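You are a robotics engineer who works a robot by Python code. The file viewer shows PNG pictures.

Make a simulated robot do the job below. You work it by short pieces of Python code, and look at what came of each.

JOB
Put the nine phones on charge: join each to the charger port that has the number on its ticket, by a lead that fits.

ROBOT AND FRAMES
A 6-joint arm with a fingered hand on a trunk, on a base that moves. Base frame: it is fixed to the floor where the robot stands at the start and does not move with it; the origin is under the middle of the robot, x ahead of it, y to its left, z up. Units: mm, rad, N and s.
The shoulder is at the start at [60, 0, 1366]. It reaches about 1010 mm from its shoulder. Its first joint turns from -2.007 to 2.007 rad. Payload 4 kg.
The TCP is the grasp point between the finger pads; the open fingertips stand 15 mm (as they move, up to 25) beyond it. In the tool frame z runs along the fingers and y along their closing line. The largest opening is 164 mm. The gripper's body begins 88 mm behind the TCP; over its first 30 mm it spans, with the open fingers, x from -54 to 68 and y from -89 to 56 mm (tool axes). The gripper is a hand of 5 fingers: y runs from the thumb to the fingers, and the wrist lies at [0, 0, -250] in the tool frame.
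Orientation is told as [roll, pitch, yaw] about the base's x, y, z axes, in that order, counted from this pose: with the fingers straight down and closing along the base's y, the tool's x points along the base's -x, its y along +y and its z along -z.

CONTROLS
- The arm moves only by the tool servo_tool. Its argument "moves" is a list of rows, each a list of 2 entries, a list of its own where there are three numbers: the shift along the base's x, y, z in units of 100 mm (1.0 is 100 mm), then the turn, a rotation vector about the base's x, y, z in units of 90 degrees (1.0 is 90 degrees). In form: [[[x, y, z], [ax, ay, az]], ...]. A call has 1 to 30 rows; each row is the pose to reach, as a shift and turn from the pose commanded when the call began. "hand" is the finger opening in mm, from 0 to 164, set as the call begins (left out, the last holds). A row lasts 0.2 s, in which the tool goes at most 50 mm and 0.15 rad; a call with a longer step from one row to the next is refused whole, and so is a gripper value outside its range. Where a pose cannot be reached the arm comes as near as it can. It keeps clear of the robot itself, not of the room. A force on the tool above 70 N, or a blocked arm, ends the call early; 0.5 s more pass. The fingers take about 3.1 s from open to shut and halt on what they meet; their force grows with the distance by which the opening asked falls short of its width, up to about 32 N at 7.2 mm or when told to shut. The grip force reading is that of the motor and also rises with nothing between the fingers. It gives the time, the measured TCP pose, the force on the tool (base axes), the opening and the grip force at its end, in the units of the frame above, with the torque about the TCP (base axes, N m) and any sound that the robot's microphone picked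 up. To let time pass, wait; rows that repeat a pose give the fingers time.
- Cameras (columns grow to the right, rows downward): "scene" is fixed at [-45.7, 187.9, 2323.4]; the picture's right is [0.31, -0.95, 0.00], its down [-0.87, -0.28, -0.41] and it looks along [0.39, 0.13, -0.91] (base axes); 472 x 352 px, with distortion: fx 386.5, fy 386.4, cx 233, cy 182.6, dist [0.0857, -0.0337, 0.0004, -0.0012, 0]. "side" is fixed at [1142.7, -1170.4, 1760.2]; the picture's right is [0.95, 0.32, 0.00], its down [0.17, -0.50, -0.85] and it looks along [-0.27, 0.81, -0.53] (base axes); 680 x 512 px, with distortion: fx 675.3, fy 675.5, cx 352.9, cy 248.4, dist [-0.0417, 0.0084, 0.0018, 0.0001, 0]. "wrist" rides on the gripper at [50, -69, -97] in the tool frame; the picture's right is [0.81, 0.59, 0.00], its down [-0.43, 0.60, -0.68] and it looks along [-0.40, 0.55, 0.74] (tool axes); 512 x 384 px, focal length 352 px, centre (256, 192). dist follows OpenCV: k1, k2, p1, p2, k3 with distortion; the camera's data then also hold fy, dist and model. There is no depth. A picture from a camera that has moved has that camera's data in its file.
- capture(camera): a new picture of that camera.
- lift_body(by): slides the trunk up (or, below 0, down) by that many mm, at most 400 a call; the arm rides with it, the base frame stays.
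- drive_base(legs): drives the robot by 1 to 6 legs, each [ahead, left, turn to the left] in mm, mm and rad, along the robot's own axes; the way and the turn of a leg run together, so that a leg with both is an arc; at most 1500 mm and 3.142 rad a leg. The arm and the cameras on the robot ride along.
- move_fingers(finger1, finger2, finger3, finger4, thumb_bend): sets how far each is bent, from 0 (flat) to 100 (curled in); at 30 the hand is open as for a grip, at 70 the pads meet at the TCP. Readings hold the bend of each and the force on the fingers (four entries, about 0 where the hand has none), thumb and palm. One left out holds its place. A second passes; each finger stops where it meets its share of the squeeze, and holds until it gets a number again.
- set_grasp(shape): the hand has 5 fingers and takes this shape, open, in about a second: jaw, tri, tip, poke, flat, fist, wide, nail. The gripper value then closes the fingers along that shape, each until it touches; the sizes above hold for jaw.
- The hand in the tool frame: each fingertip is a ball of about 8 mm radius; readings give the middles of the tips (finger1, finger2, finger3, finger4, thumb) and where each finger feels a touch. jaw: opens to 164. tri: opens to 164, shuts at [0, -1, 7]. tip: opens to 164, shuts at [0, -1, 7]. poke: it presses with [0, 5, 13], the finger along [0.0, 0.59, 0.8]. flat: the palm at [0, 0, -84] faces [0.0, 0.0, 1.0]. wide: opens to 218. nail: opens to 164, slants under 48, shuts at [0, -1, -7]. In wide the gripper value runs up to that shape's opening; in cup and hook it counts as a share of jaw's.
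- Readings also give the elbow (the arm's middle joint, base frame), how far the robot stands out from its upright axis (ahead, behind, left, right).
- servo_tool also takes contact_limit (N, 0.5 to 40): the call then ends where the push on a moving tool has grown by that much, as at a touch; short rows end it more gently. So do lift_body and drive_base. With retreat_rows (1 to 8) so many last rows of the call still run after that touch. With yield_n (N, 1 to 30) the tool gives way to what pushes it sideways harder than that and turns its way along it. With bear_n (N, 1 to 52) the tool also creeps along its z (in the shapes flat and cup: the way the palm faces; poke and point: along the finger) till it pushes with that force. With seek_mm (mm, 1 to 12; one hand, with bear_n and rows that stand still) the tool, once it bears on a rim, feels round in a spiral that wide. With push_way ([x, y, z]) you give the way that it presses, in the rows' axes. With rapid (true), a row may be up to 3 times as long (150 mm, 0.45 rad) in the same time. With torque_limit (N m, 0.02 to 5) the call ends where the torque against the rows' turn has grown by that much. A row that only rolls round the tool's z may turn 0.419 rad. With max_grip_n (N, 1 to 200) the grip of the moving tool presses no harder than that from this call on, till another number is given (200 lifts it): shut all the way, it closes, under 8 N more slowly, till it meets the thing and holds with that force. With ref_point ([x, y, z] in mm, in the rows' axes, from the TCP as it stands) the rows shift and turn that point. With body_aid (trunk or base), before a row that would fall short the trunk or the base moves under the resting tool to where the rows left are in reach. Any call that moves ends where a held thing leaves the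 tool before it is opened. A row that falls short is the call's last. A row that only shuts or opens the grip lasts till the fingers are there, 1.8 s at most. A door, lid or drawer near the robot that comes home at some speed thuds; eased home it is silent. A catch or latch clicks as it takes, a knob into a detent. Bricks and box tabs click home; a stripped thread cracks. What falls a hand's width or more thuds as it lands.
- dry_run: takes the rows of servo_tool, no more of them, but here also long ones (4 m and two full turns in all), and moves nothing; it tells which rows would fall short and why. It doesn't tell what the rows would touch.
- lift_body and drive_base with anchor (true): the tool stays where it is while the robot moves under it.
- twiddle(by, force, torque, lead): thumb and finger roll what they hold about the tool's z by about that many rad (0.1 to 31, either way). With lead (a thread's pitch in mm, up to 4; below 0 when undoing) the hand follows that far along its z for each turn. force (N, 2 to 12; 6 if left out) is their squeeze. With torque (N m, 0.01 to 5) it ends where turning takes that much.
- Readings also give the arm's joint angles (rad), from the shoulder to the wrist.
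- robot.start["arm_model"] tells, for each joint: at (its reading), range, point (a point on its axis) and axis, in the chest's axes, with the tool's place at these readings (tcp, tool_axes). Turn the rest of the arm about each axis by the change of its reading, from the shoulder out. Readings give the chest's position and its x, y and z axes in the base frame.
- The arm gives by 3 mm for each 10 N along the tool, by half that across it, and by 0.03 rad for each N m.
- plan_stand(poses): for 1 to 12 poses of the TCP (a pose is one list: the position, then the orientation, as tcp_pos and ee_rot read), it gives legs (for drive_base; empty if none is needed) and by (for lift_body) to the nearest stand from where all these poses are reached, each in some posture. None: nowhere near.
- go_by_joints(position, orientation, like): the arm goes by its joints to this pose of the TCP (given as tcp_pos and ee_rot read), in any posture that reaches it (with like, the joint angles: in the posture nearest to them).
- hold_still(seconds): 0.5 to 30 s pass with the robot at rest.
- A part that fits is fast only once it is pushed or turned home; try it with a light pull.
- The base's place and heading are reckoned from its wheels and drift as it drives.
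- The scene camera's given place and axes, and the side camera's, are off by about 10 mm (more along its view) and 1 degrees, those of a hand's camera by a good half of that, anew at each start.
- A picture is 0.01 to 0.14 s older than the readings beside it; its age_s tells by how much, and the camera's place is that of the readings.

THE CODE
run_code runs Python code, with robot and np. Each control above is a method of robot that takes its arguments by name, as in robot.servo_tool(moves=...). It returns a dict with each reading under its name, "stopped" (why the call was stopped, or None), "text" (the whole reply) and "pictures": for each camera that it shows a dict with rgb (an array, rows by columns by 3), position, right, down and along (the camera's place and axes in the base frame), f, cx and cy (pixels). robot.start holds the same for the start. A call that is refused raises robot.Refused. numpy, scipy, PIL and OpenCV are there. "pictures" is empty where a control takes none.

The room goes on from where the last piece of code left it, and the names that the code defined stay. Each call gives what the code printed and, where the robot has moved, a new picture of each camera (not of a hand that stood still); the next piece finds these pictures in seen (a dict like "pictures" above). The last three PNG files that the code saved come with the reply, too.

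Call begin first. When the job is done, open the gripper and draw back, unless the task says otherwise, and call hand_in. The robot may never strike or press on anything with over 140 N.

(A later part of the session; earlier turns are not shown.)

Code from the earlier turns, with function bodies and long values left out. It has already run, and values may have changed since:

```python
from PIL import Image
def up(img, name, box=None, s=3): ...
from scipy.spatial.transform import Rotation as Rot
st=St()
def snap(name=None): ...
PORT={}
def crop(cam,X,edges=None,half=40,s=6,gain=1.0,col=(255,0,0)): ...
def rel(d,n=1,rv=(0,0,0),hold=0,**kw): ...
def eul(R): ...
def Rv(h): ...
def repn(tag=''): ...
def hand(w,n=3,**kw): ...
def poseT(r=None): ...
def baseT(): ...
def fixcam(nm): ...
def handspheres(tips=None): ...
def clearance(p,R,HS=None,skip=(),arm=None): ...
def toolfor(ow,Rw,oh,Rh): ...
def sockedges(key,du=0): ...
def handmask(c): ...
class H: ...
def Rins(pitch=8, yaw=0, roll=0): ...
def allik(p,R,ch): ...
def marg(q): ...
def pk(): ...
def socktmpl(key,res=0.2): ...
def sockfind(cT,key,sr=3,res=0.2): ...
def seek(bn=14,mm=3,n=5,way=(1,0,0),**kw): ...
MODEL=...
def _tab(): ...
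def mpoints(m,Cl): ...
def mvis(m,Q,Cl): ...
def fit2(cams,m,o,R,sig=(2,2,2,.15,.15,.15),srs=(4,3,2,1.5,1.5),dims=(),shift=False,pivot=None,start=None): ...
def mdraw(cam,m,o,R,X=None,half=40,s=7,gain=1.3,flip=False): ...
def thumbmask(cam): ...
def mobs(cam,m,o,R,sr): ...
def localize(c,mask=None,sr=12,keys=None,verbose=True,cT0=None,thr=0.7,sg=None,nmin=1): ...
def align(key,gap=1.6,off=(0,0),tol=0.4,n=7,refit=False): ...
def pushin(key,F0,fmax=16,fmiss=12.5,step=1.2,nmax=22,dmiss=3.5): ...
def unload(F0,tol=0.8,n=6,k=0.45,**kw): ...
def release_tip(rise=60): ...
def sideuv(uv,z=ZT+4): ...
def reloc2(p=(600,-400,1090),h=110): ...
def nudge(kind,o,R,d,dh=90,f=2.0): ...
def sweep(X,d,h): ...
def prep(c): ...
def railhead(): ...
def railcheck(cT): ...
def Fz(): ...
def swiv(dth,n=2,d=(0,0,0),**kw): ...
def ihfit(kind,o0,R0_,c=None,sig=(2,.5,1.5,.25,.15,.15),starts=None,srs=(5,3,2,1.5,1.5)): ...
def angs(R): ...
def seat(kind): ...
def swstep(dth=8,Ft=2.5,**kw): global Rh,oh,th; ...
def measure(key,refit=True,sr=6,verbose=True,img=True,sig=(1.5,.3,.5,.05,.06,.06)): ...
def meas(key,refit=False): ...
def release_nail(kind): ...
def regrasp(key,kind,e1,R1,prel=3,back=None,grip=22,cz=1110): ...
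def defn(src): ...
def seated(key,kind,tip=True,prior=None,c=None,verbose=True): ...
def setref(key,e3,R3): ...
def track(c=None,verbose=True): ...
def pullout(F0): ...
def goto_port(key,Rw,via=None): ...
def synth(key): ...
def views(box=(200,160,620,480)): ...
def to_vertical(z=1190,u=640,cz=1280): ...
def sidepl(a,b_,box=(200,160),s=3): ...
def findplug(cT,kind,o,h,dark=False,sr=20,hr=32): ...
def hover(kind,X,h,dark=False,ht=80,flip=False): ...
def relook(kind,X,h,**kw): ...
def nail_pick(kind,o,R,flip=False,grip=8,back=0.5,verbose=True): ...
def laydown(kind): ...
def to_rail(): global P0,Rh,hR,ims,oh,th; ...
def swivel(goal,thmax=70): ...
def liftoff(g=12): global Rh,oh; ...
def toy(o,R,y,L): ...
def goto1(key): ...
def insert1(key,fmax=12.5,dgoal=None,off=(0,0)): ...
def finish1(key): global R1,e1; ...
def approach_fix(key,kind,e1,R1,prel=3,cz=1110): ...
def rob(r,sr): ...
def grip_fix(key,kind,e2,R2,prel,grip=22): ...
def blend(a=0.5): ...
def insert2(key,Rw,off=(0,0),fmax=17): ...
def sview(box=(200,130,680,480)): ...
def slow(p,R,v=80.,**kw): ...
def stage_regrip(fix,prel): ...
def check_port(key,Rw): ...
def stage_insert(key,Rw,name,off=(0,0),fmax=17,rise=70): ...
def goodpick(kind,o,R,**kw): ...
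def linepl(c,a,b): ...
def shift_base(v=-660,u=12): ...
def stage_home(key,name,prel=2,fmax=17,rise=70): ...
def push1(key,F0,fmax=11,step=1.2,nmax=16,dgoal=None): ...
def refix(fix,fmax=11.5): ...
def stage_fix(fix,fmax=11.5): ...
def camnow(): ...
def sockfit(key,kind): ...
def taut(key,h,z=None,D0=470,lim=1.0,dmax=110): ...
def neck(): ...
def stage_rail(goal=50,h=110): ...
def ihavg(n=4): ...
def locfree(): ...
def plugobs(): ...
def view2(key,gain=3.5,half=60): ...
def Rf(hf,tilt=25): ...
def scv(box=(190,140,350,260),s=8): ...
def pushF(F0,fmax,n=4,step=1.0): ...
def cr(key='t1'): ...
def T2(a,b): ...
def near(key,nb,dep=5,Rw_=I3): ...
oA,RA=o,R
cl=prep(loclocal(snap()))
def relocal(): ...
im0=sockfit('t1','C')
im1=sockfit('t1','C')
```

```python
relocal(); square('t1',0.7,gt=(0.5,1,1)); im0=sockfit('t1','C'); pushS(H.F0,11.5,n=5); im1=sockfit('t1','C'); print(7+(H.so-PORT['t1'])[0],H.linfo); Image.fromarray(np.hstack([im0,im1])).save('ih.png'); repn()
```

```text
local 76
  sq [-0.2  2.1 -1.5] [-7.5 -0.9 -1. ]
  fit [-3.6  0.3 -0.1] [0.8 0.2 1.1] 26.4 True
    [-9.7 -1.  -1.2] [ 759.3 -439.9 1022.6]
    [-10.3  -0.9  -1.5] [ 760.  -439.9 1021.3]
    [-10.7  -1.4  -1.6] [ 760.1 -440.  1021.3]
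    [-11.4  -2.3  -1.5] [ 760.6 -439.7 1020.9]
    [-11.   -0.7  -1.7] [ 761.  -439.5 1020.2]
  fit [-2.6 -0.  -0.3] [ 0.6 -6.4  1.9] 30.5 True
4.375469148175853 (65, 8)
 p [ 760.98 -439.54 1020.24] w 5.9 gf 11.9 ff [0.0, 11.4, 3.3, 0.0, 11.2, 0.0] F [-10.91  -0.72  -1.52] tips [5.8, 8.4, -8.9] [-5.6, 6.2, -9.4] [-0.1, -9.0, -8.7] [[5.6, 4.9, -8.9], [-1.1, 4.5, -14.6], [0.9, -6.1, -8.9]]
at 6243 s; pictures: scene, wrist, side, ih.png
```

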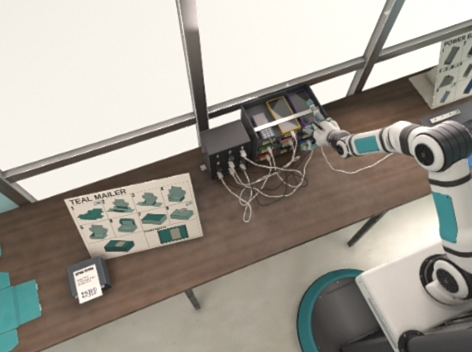

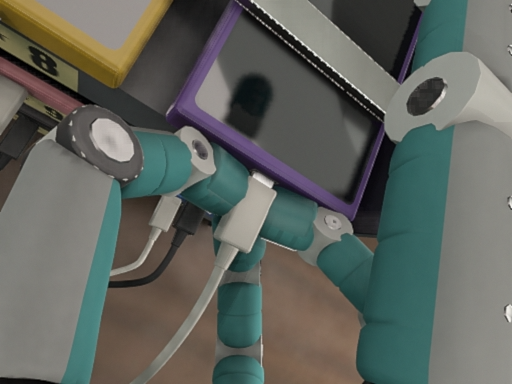

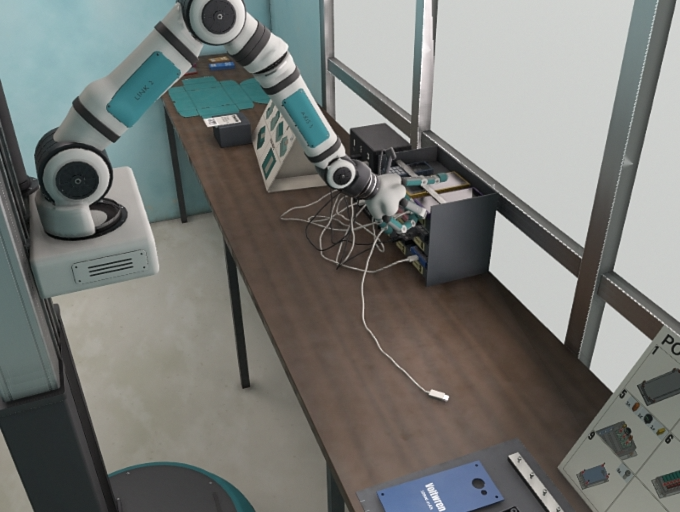

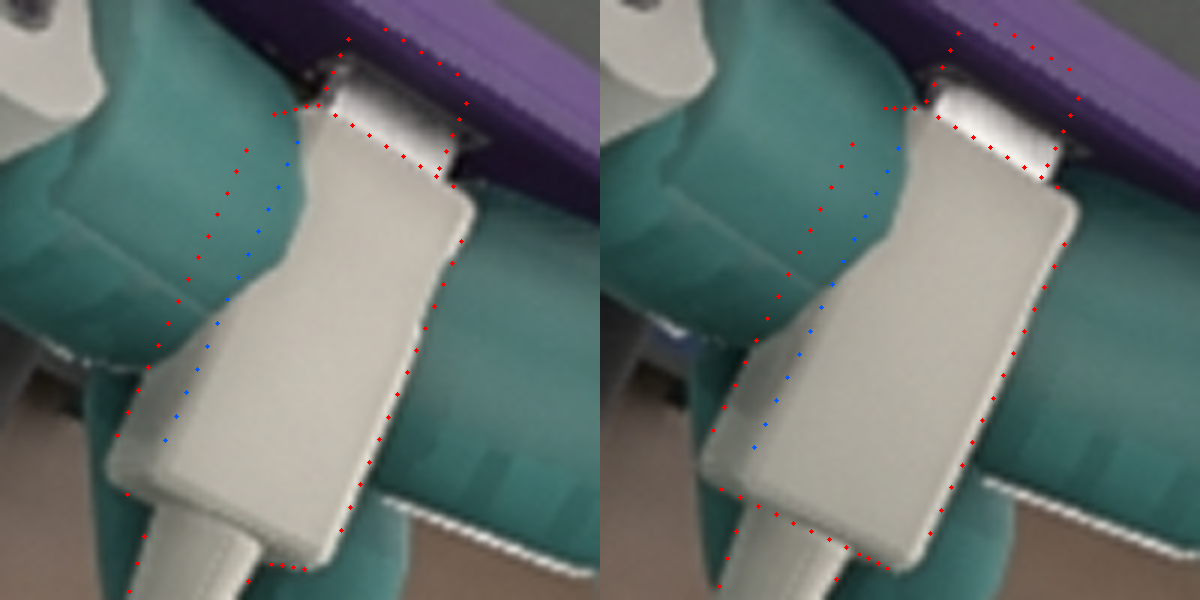

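```python
relocal(); square('t1',0.5,gt=(0.5,1,1)); print(unload(H.F0,tol=0.8).round(1)); im0=sockfit('t1','C'); print(7+(H.so-PORT['t1'])[0],H.linfo); relocal()
for w_ in (9,12,18,27): hand(w_,6)
p,R=poseT(); im1=sockfit('t1','C'); e1,R1=H.so-PORT['t1'],H.sR; Image.fromarray(np.hstack([im0,im1])).save('ih.png'); repn()
```

```text
local 73
  sq [-0.2  3.2 -0.9] [-10.9  -0.2  -1.5]
[-0.4 -0.4 -0.2]
  fit [-1.1 -0.3  0.2] [0.6 4.  1.5] 29.9 True
5.9222325845559 (62, 19)
  local 75
  fit [-1.2 -0.3  0.2] [-0.3  2.4  1.4] 49.3 True
 p [ 759.81 -441.3  1021.74] w 27.3 gf 0.0 ff [0.0, 0.9, 0.1, 0.1, 0.0, 0.0] F [-0.72  0.2   0.01] tips [12.1, 17.8, -7.8] [-13.1, 16.6, -6.5] [-0.1, -22.5, -8.1] [[17.7, 16.7, -0.3]]
at 6256 s; pictures: scene, wrist, side, ih.png
```

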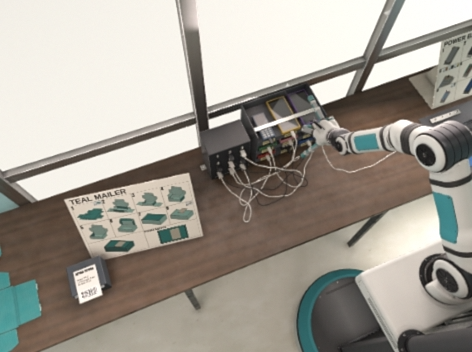

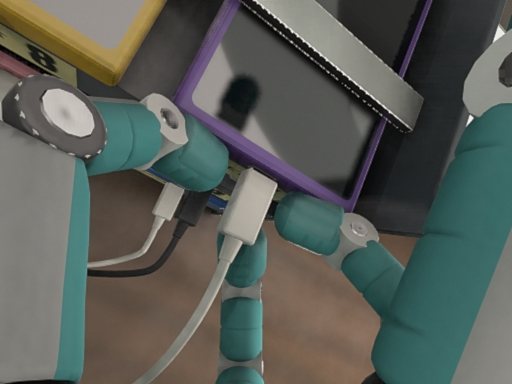

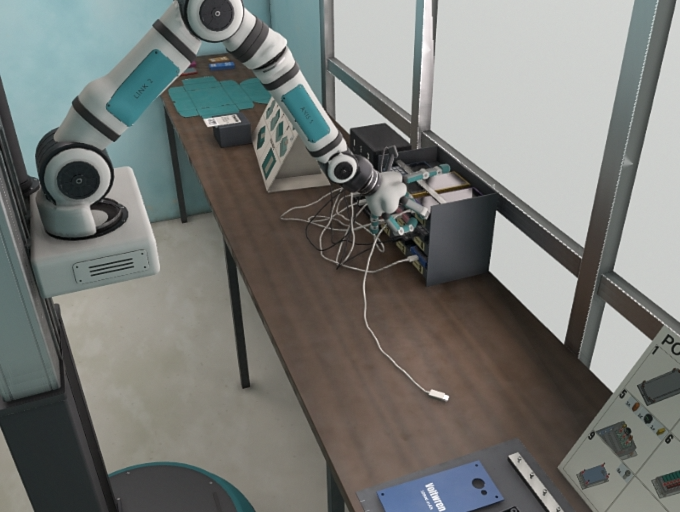

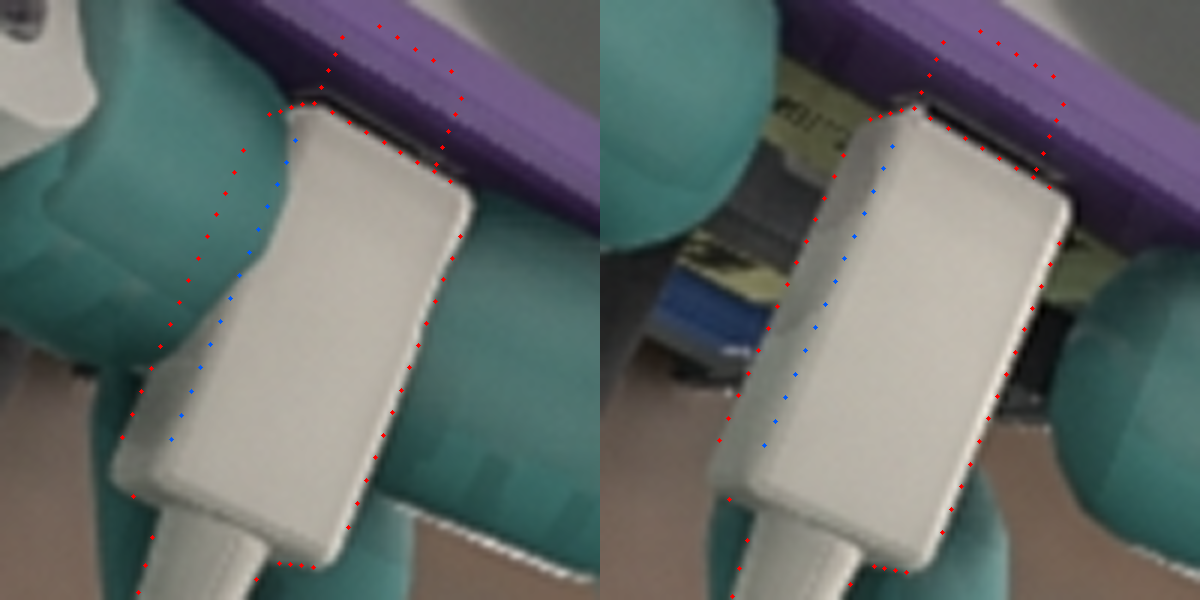

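```python
p,R=poseT()
for d_,w_ in ((-R[:,2]*8,44),(-R[:,2]*10+[0,0,4],60),(-R[:,2]*15+[0,0,6],70)): rel(d_,2,hold=3,hand=w_)
H.uselocal=False; H.d=None; print(Fz(),e1,eul(R1)); R1=Rot.from_euler('xyz',[0,0,1],degrees=True).as_matrix(); e1=np.array([-1.0,0,0])
approach_first('t1','C',e1,R1,2); approach_last('t1','C',e1,R1,2); print(H.e2,eul(H.R2)); Image.fromarray(H.sim).save('ih.png')
```

```text
[ 0.01 -0.05 -0.19] [-1.16 -0.33  0.22] [-0.3   2.37  1.42]
  base [   8.63 -659.17    0.58] 
  seated t1 [-0.92  0.55  0.28] [-0.3  2.2  0.7] 80 0.3 53.9 
  q [-0.475, 0.569, 0.0, 2.009, 0.572, -1.049, 2.848]
[-0.92  0.55  0.28] [-0.3   2.18  0.74]
at 6278 s; pictures: scene, wrist, side, ih.png
```

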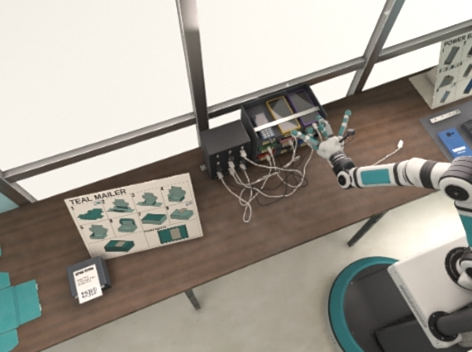

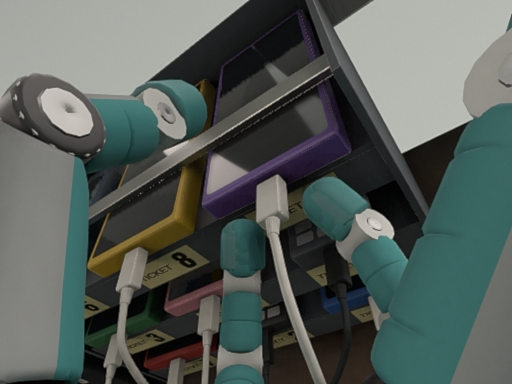

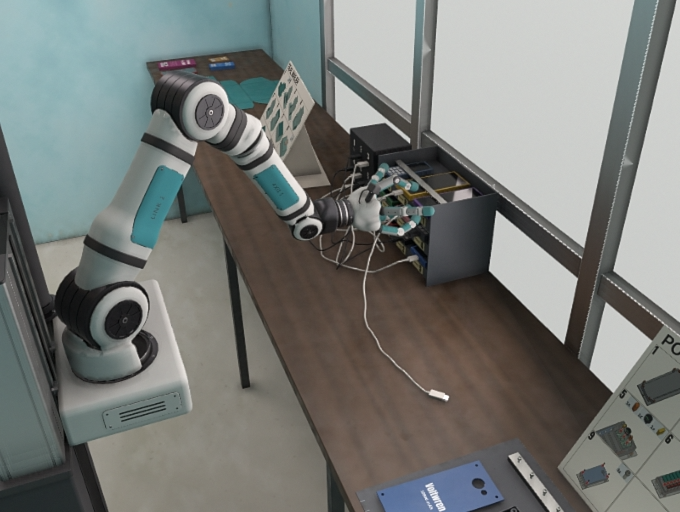

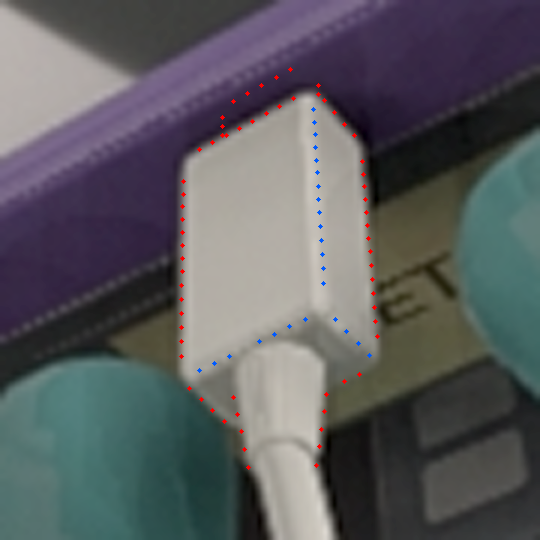

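```python
print(stage_home('t1','L7',prel=2))
```

```text
seated t1 [-0.91  0.61  0.28] [-0.5  2.1  0.8] 81 0.35 55.0 
  seated t1 [-0.6   0.43  0.17] [-0.9  1.8  2.1] 65 0.53 35.3 
  grip err [-0.5  1.3 -1.5] F [0.1 0.2 0.3]
  gripped p [ 747.86 -438.53 1033.59] w 4.6 gf 22.1 ff [0.0, 13.9, 14.8, 0.0, 22.4, 0.1] F [-0.85 -0.25  0.14] tips [6.4, 8.1, 6.5] [-6.1, 9.2, 5.9] [-0.2, -8.3, 5.9] [[5.1, 4.4, 6.5], [-4.2, 5.1, 6.4], [-0.6, -3.8, 7.0]] 
  seated t1 [-0.34  0.14 -0.05] [-1.4 -1.1  2.9] 44 0.54 19.7 
  inhand [ 0.31 -0.79 20.55] [ 5.  -2.5 -0.1]
  start [6.7 0.4 0.1]
   push 6.9,0.5,0.1|-3.6,-0.2,-0.2  7.1,0.3,0.0|-6.0,-0.0,-0.1  9.3,0.2,0.9|-8.8,-0.0,-0.6  9.6,0.6,1.2|-8.6,0.5,0.1  10.1,0.8,1.0|-10.3,0.3,0.4  10.8,-0.7,0.3|-12.9,0.3,-0.5  11.1,-0.6,0.0|-14.9,-0.2,0.6  11.3,-0.7,0.1|-16.7,0.1,-0.4  10.1,0.8,1.0|-18.9,-0.3,0.0
  track d [-2.29 -0.84 -0.37] [-0.3  1.4 -2.5] 20.5 ref 21.0
[0.3  0.26 0.3 ]
  seated t1 [ 1.   -0.29 -0.07] [ 2.2 -1.6  0.1] 49 0.46 29.0 
True
at 6312 s; pictures: scene, wrist, side, ih.png
```

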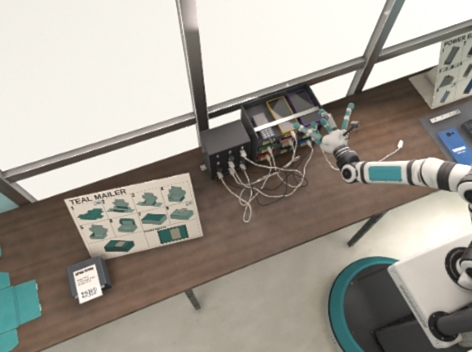

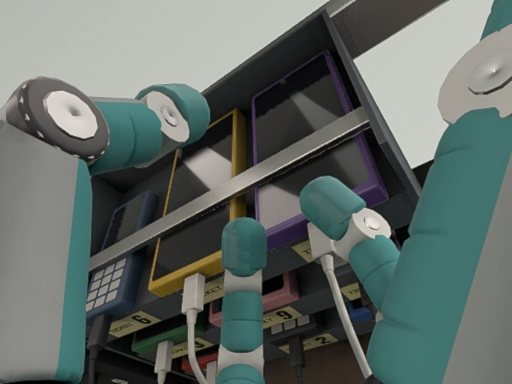

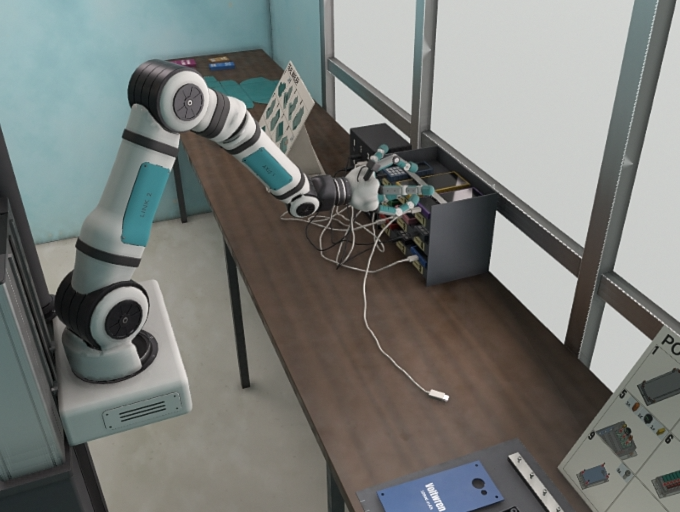

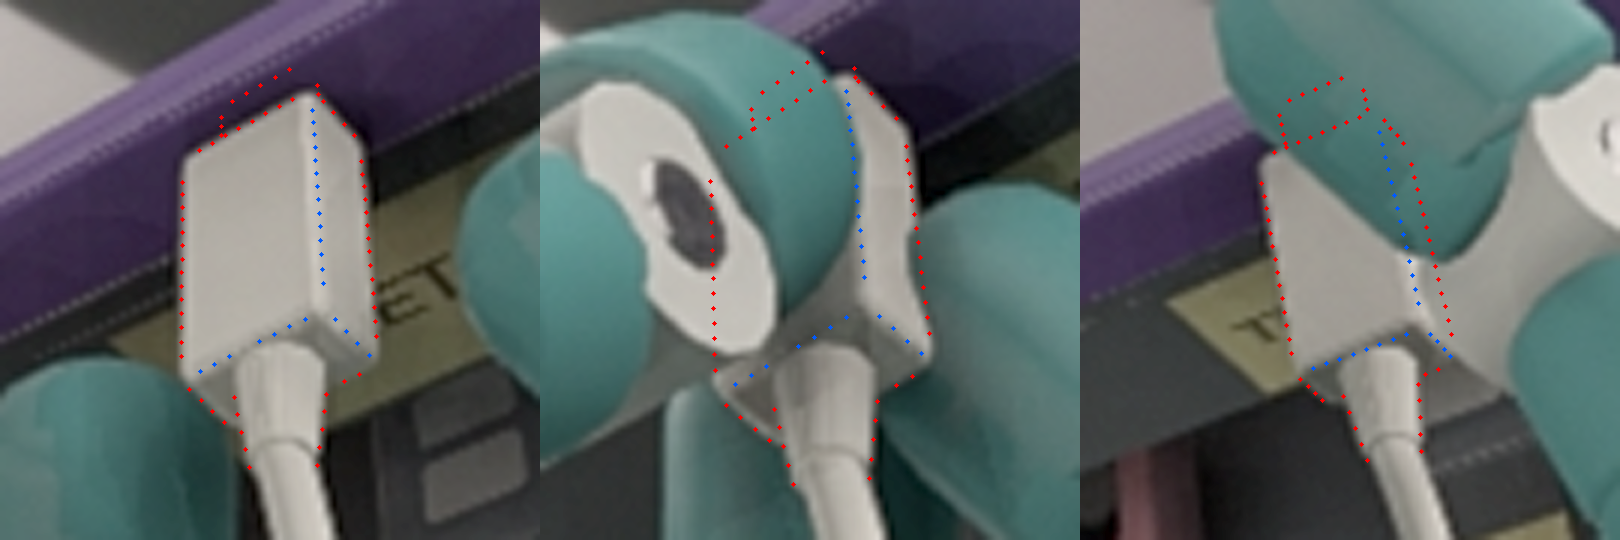

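```python
plugobs(); rel([-6,0,30],4,hold=1,contact_limit=4); print(st.r['stopped'],Fz()); to_vertical(); H.kind='A'; H.d=None; H.bias=np.zeros(3)
o,R=hover('A',oA-14*RA[:,0],eul(RA)[2]); Image.fromarray(H.im).save('ih.png'); print(st.r['joint angles'],baseT())
```

```text
None [ 0.87 -0.19  0.2 ]
vertical [0.023, 0.457, 0.0, 1.637, 0.002, 1.047, 1.574]
plug [ 637. -832.  855.] -46.2 94 0.43 59.7
[0.274, 0.911, 0.0, 1.534, 0.002, 0.691, 1.953] [  13.71 -663.95    1.16]
at 6333 s; pictures: scene, wrist, side, ih.png
```

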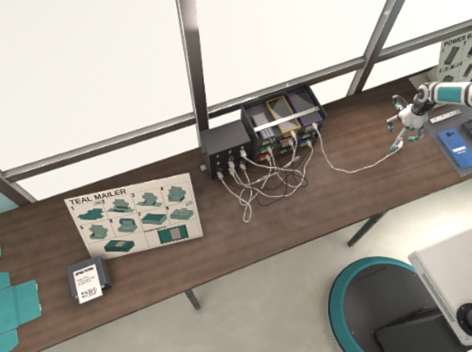

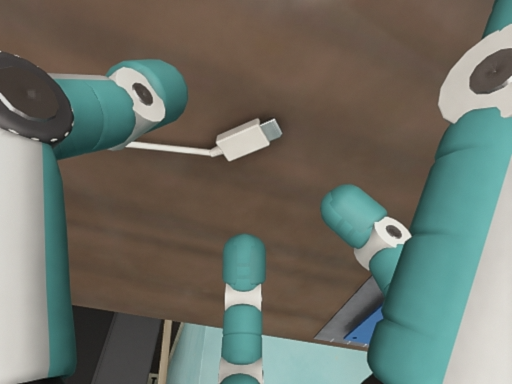

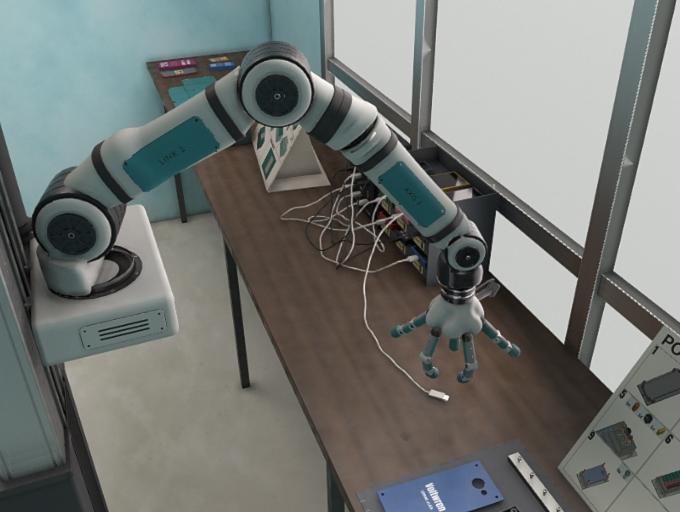

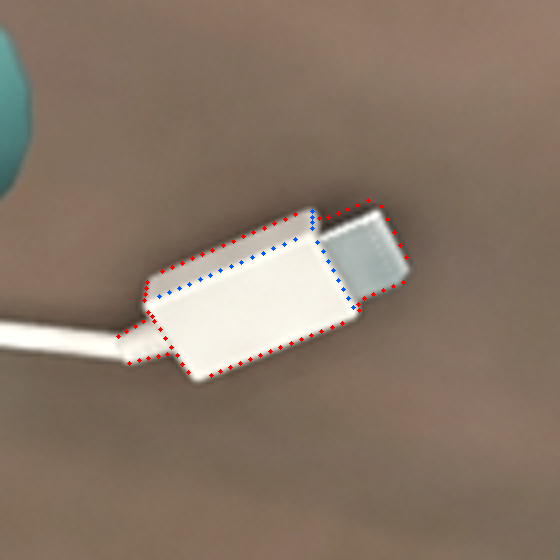

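```python
print(goodpick('A',o,R,back=1.0)); print(MODEL['A'])
```

```text
picked p [ 622.81 -821.57  874.89] w 15.3 gf 8.2 ff [0.0, 3.6, 3.4, 0.1, 7.0, 0.0] F [ 0.05 -0.02 -0.32] tips [8.7, 13.2, -7.6] [-8.9, 12.7, -8.2] [0.5, -15.1, -8.0] [[9.7, 5.8, -4.3], [-9.0, 6.3, -6.5], [-0.2, -9.3, -6.8]] 
  in hand [14.6 -0.5 -3.4] th 3 yaw -2 roll 5 27.4
True
{'L': 28.05, 'w': 16.2, 'h': 7.5, 'r': 1.0, 'l': 9.0, 'mw': 12.5, 'mh': 4.75, 'mr': 0.8, 'rl': 9.0, 'r1': 3.3, 'r2': 2.05, 'nonose': 0}
at 6343 s; pictures: scene, wrist, side, ih.png
```

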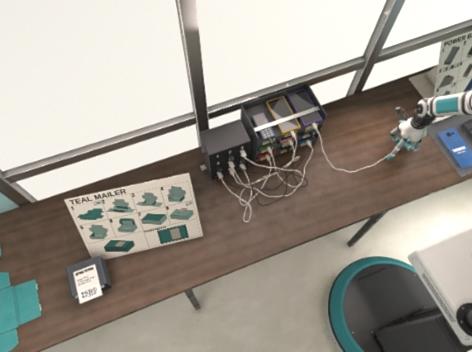

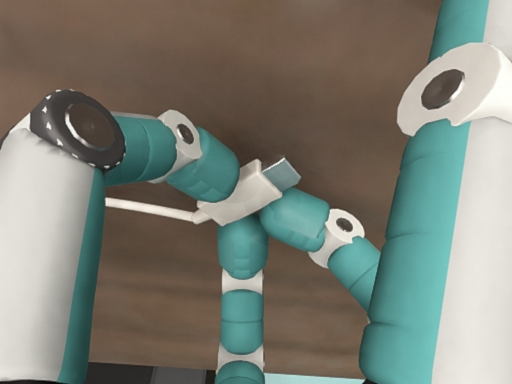

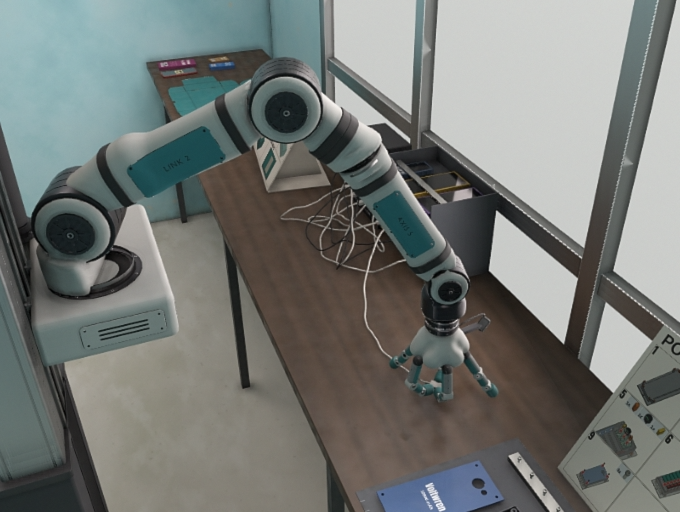

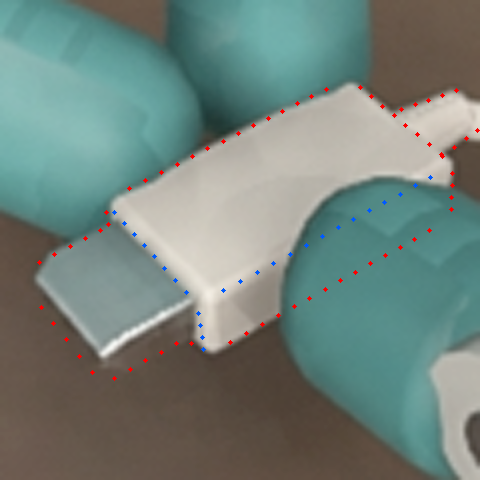

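```python
slow([600,-740,960],Rv(-30),v=90); slow([590,-580,1090],Rv(10),v=90); stage_rail(56); ihbest(10); print(H.o,angs(H.R))
```

```text
base [  21.01 -492.55    1.1 ] 
  loc ['td9', 'td2'] rms 0.01 d [-1.16  0.1  -0.  ] [0.   0.   0.01]
over rail [14.5 -1.4 -4. ] th -1 yaw 2 roll 4 30.9
seated p [ 780.05 -493.31 1063.29] w 17.3 gf 4.2 ff [0.0, 2.8, 2.5, 0.1, 5.4, 0.0] F [-0.13 -0.14  5.11] tips [8.7, 11.9, -7.4] [-9.4, 14.0, -7.3] [0.4, -15.2, -8.4] [[9.1, 6.7, -9.2], [-9.7, 5.6, -7.6], [0.0, -10.7, -7.7]] 
   [14.3 -1.  -6.4] th 0 yaw 1 roll 1 30.1
8 | th 7 yaw 1 roll -1 cen [-0.1 -0.5 -6.2] sc 33.0 w 17.3 ff [0.0, 2.9, 2.5, 0.0, 4.5] F [ 0.2 -0.6  2.1] b 16.0
16 | th 13 yaw 1 roll -3 cen [ 0.3 -0.7 -7.7] sc 30.2 w 16.3 ff [0.1, 1.4, 1.0, 0.0, 2.2] F [ 0.1 -0.1  0.3] b 16.0
24 | th 18 yaw 1 roll -3 cen [ 1.1 -0.8 -8.4] sc 31.2 w 14.4 ff [0.1, 1.9, 2.7, 0.0, 3.9] F [ 0.3 -0.   1.7] b 24.0
32 | th 25 yaw -0 roll -0 cen [ 1.5 -0.7 -9.4] sc 36.9 w 14.6 ff [0.1, 2.8, 3.0, 0.1, 4.1] F [-0.5 -0.4  2.5] b 25.0
40 | th 26 yaw 1 roll -10 cen [ 1.5 -0.7 -9.8] sc 31.6 w 14.6 ff [0.0, 2.9, 2.1, 0.0, 5.1] F [-0.   0.7  1.6] b 25.0
48 | th 39 yaw 5 roll -15 cen [  2.5  -0.1 -10.6] sc 41.3 w 13.0 ff [0.0, 3.3, 0.3, 0.0, 2.6] F [0.2 0.2 0.1] b 21.0
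56 | th 50 yaw 4 roll -17 cen [  3.3  -0.2 -10.7] sc 37.9 w 12.9 ff [0.0, 2.8, 0.2, 0.1, 1.8] F [-0.1  0.2  0.7] b 17.0
64 | th 55 yaw 5 roll -15 cen [  4.1  -0.1 -11.2] sc 39.0 w 12.1 ff [0.0, 3.5, 0.0, 0.0, 2.5] F [-0.  -0.   1.1] b 19.0
70 | th 57 yaw 6 roll -15 cen [  4.5  -0.2 -11.2] sc 44.6 w 12.1 ff [0.1, 3.3, 0.0, 0.0, 2.6] F [0.5 0.5 0.9] b 19.0
off p [ 738.35 -493.98 1080.59] w 9.3 gf 9.5 ff [0.0, 7.0, 1.2, 0.1, 7.1, 0.0] F [-0.11  0.06 -0.21] tips [8.6, 11.0, -7.8] [-5.0, 6.8, -10.1] [-0.3, -12.5, -7.9] [[7.7, 6.6, -6.5], [0.6, 7.1, -13.2], [1.1, -6.8, -7.9]] 
   [11.9 -1.2  0.6] th 57 yaw 6 roll -16 38.8
   39.9 [11.9 -1.2  0.6] th 57 yaw 6 roll -16 [[-9.0, -6.7, -1.4], [-12.4, 7.8, -2.3]]
   39.4 [11.9 -1.2  0.6] th 57 yaw 6 roll -16 [[-9.0, -6.8, -1.5], [-12.4, 7.8, -2.3]]
   39.3 [11.9 -1.2  0.6] th 57 yaw 6 roll -16 [[-9.0, -6.8, -1.4], [-12.4, 7.8, -2.3]]
   39.1 [11.9 -1.2  0.6] th 57 yaw 6 roll -16 [[-9.0, -6.7, -1.4], [-12.4, 7.8, -2.3]]
   39.0 [11.9 -1.2  0.6] th 57 yaw 6 roll -16 [[-9.0, -6.7, -1.5], [-12.4, 7.8, -2.2]]
[11.9  -1.17  0.61] th 57 yaw 6 roll -16
at 6389 s; pictures: scene, wrist, side, ih.png, ih2.png
```

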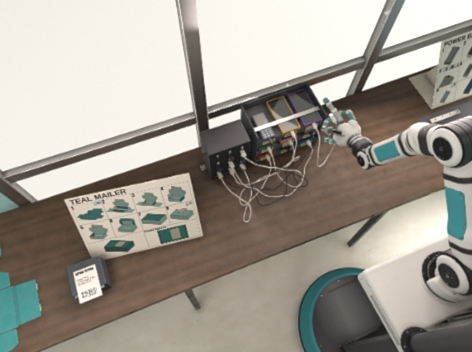

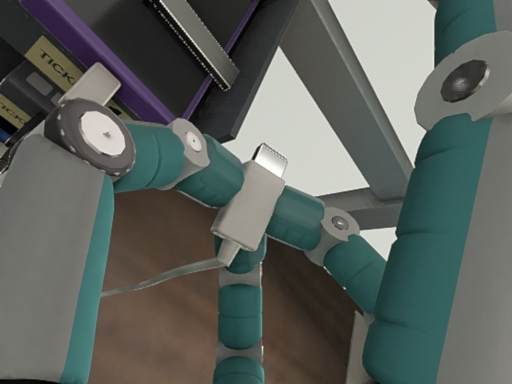

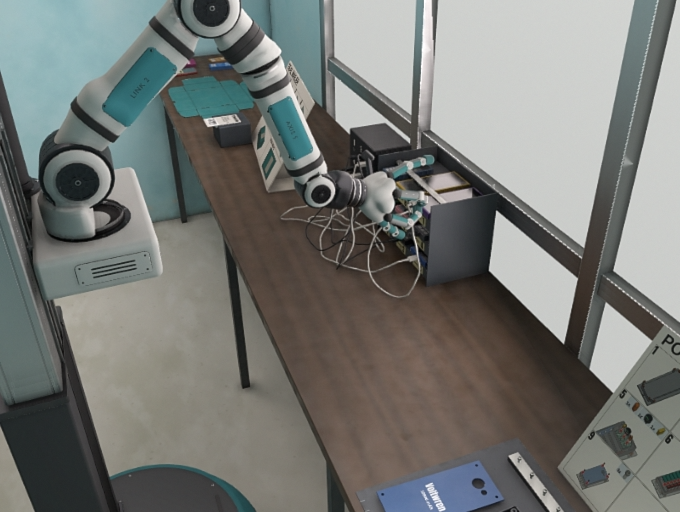

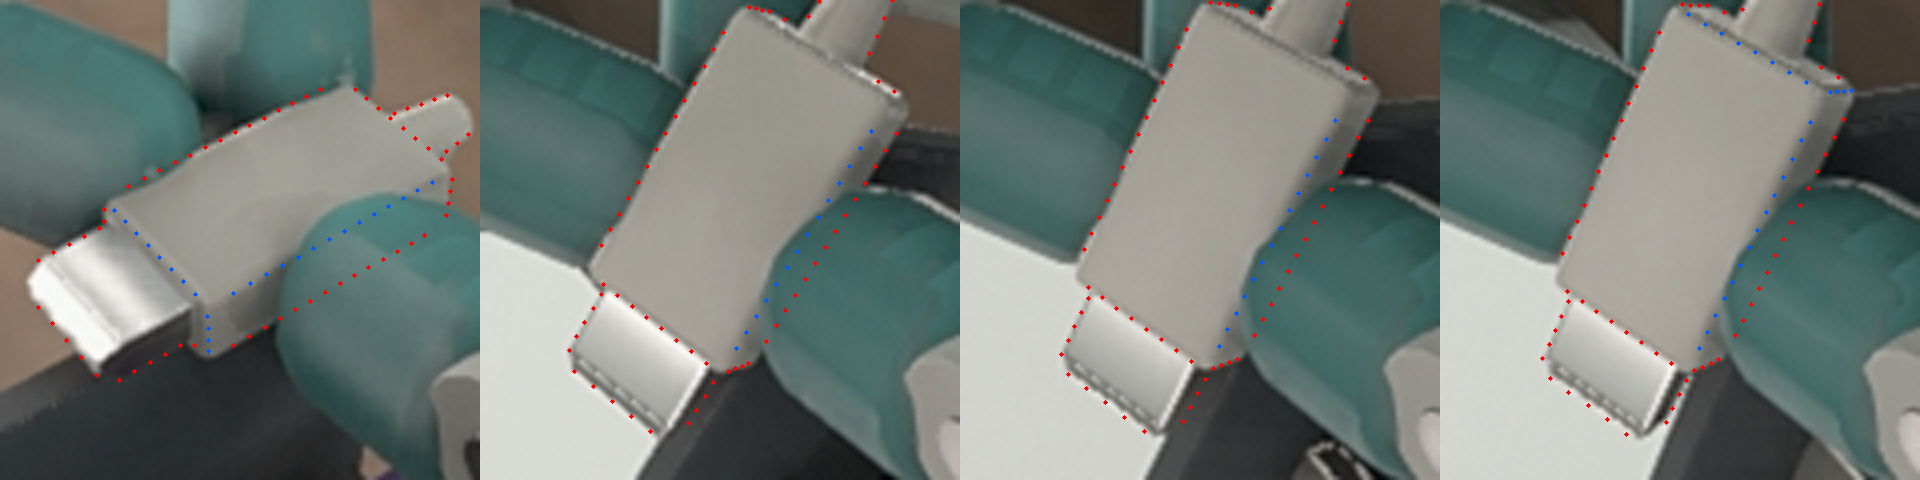

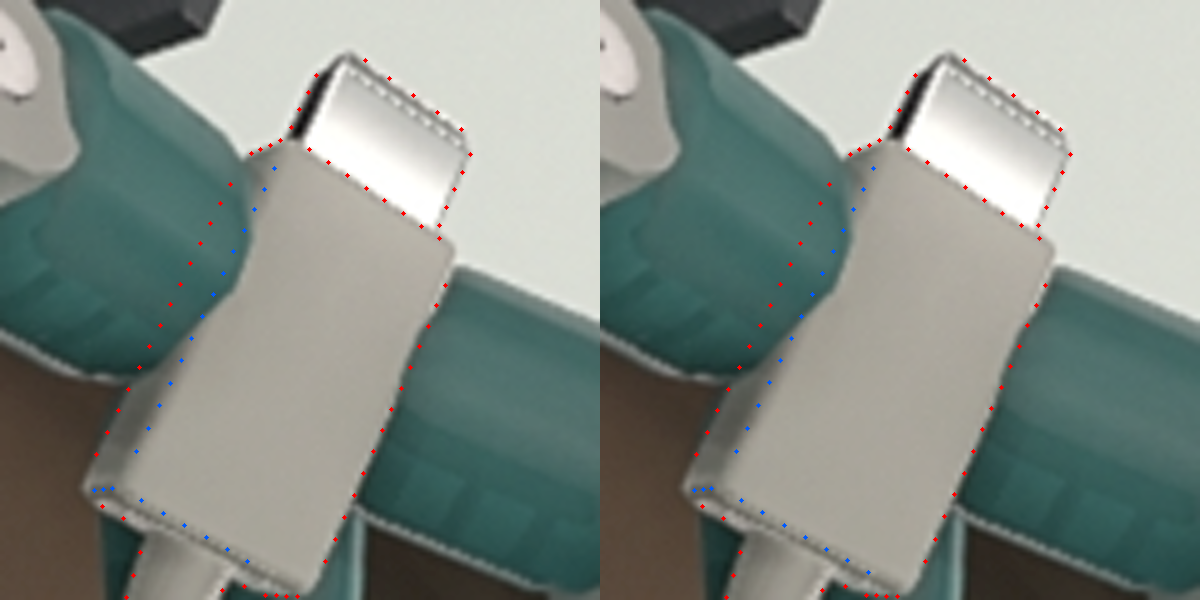

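```python
raycorr(1.0); S_,nm=handspheres()
for rx in (-8,-4,0,4,8):
    for rz in (0,-4):
        print(rx,rz,end=' '); near('p1','p2',5,Rot.from_euler('xz',[rx,rz],degrees=True).as_matrix())
sc=fixcam('side'); up(sc['rgb'],'side.png',box=(320,150,460,310),s=7); s2=scv((270,90,390,190),8)
```

```text
raycorr 1.08 -0.21 [12.  -1.3  0.5]
-8 0 p1 p2 body 4.8 finger2.1 [-17.  19.  13.] boot 11.2 finger2.1 [-21.  14.  19.] (4.0, 'plug_p2', 'finger2.1')
-8 -4 p1 p2 body 5.5 finger2.1 [-19.  20.  13.] boot 11.1 finger2.1 [-23.  15.  19.] (4.7, 'plug_p2', 'finger2.1')
-4 0 p1 p2 body 2.7 finger2.1 [-17.  18.  11.] boot 8.6 finger2.1 [-21.  13.  16.] (2.0, 'plug_p2', 'finger2.1')
-4 -4 p1 p2 body 3.5 finger2.1 [-19.  19.  11.] boot 8.4 finger2.1 [-23.  14.  16.] (2.8, 'plug_p2', 'finger2.1')
0 0 p1 p2 body 0.9 finger2.1 [-17.  17.   9.] boot 6.1 finger2.1 [-21.  12.  14.] (0.2, 'plug_p2', 'finger2.1')
0 -4 p1 p2 body 1.5 finger2.1 [-23.  13.  14.] boot 5.8 finger2.1 [-23.  13.  14.] (0.7, 'plug_p2', 'finger2.1')
4 0 p1 p2 body -1.9 finger2.1 [-21.  11.  11.] boot 3.5 finger2.1 [-24.   5.  15.] (-2.7, 'plug_p2', 'finger2.1')
4 -4 p1 p2 body -1.3 finger2.1 [-23.  12.  11.] boot 3.4 finger2.1 [-28.   7.  15.] (-2.1, 'plug_p2', 'finger2.1')
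8 0 p1 p2 body -4.7 finger2.1 [-21.  10.   8.] boot 0.4 finger2.1 [-24.   4.  12.] (-5.5, 'plug_p2', 'finger2.1')
8 -4 p1 p2 body -4.0 finger2.1 [-23.  11.   8.] boot 0.0 finger2.1 [-28.   6.  12.] (-4.8, 'plug_p2', 'finger2.1')
at 6390 s; pictures: scene, wrist, side, side.png, sc.png
```

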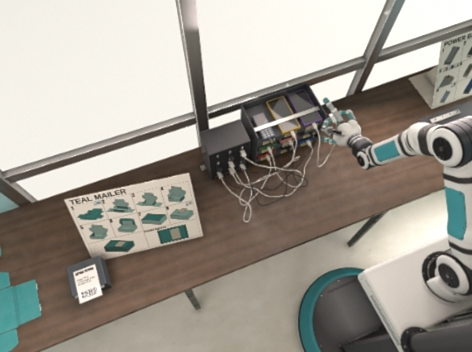

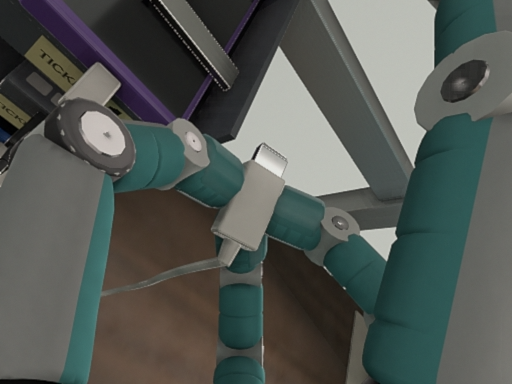

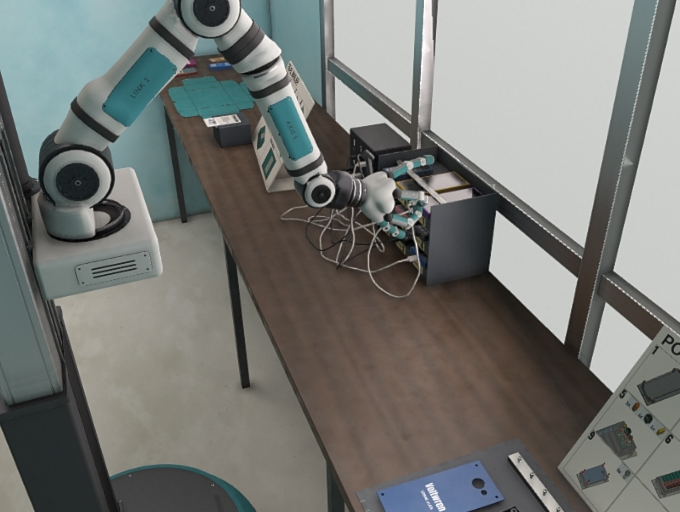

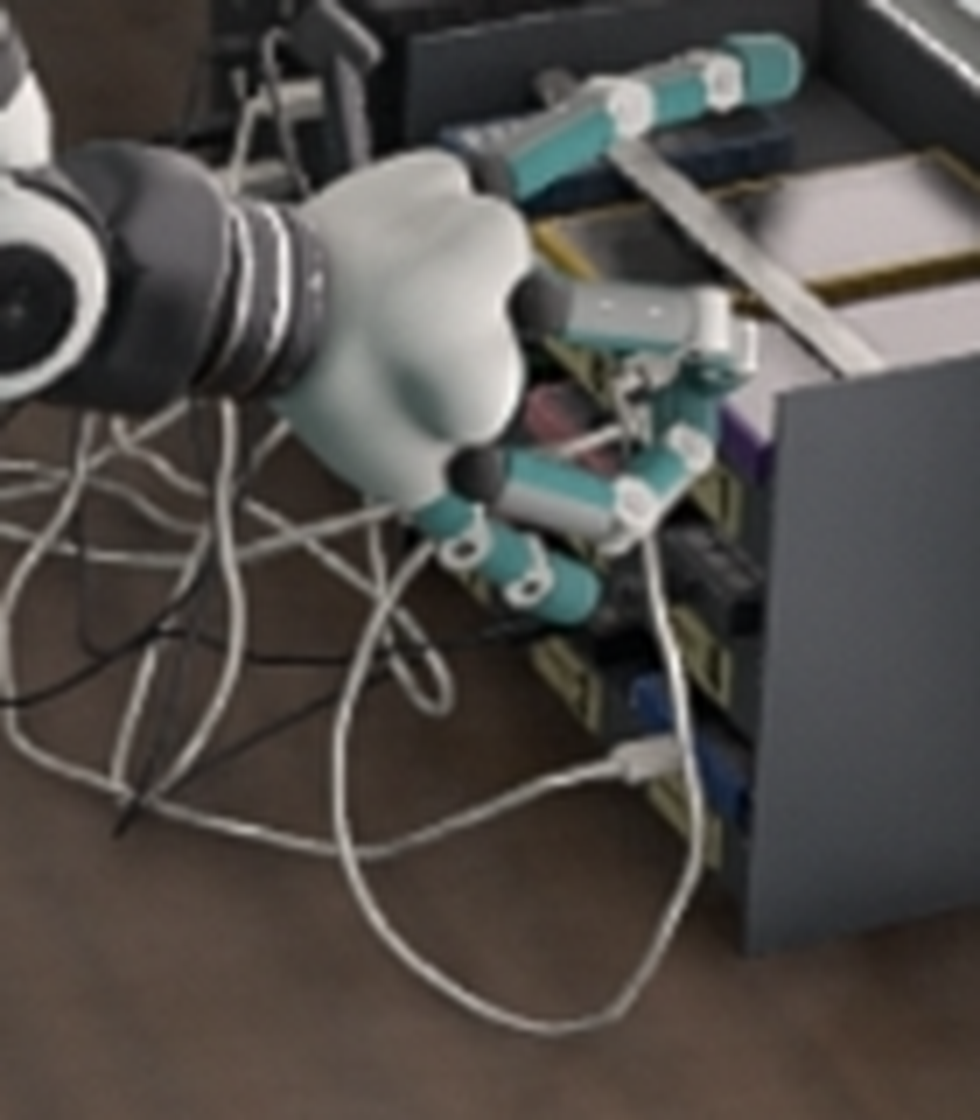

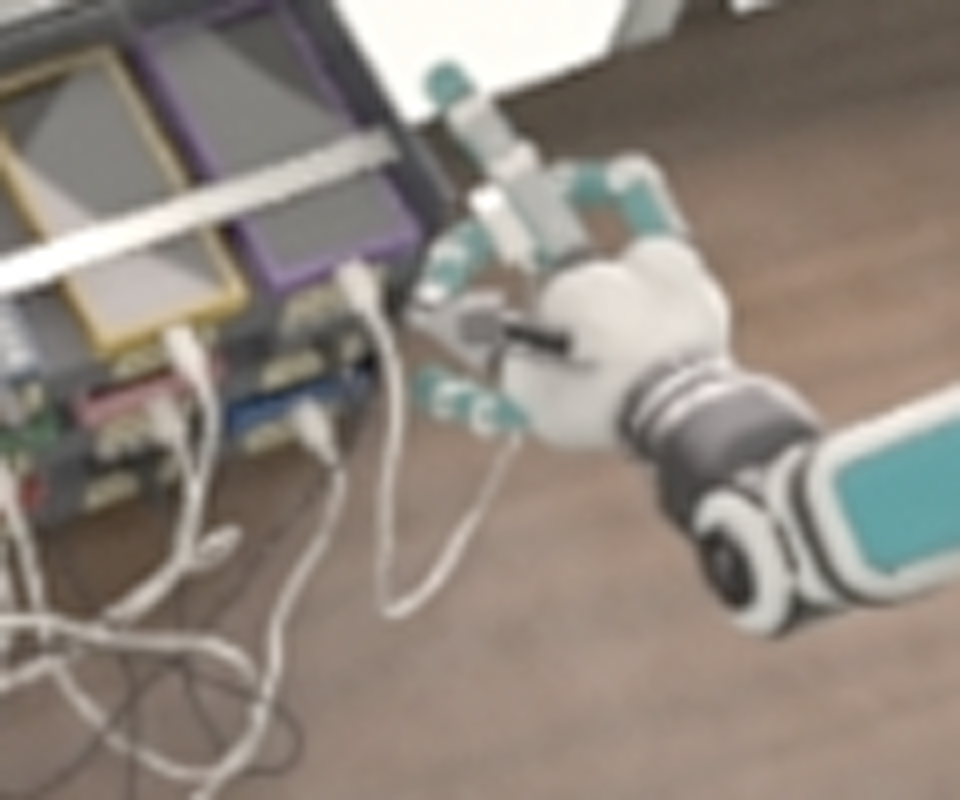

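```python
RW1=Rot.from_euler('x',-3,degrees=True).as_matrix(); 
for du in (51,29,15,9,4): print(du,clearance(*toolfor(PORT['p1']-[du,0,0],RW1,H.o,H.R)))
goto3('p1',RW1); print(Fz(),st.r['stopped']); repn(); sc=fixcam('side'); up(sc['rgb'],'side.png',box=(260,110,460,310),s=5)
```

```text
51 (6.2, 'charger', 'finger1.2')
29 (1.6, 'plug_p2', 'finger2.1')
15 (1.5, 'plug_p2', 'finger2.1')
9 (1.5, 'plug_p2', 'finger2.1')
4 (1.5, 'plug_p2', 'finger2.1')
  clear (1.5, 'plug_p2', 'finger2.1')
  F [-0.1  0.3 -0.1]
  loc ['p1', 'pd1', 'pd4'] rms 0.43 d [-0.74  0.74 -1.9 ] [-0.    0.01  0.  ]
  tip-socket [-18.64  -0.42   3.82] eul [-3.02 -0.02  0.26]
[-0.22 -0.22 -0.05] None
 p [ 731.5   -34.18 1010.49] w 9.3 gf 8.3 ff [0.0, 7.1, 0.9, 0.0, 6.9, 0.0] F [-0.22 -0.22 -0.05] tips [8.6, 11.0, -7.8] [-4.6, 8.1, -8.9] [-0.3, -12.5, -7.9] [[6.9, 7.0, -7.0], [0.3, 6.1, -12.3], [2.1, -8.3, -7.9]]
at 6404 s; pictures: scene, wrist, side, side.png
```

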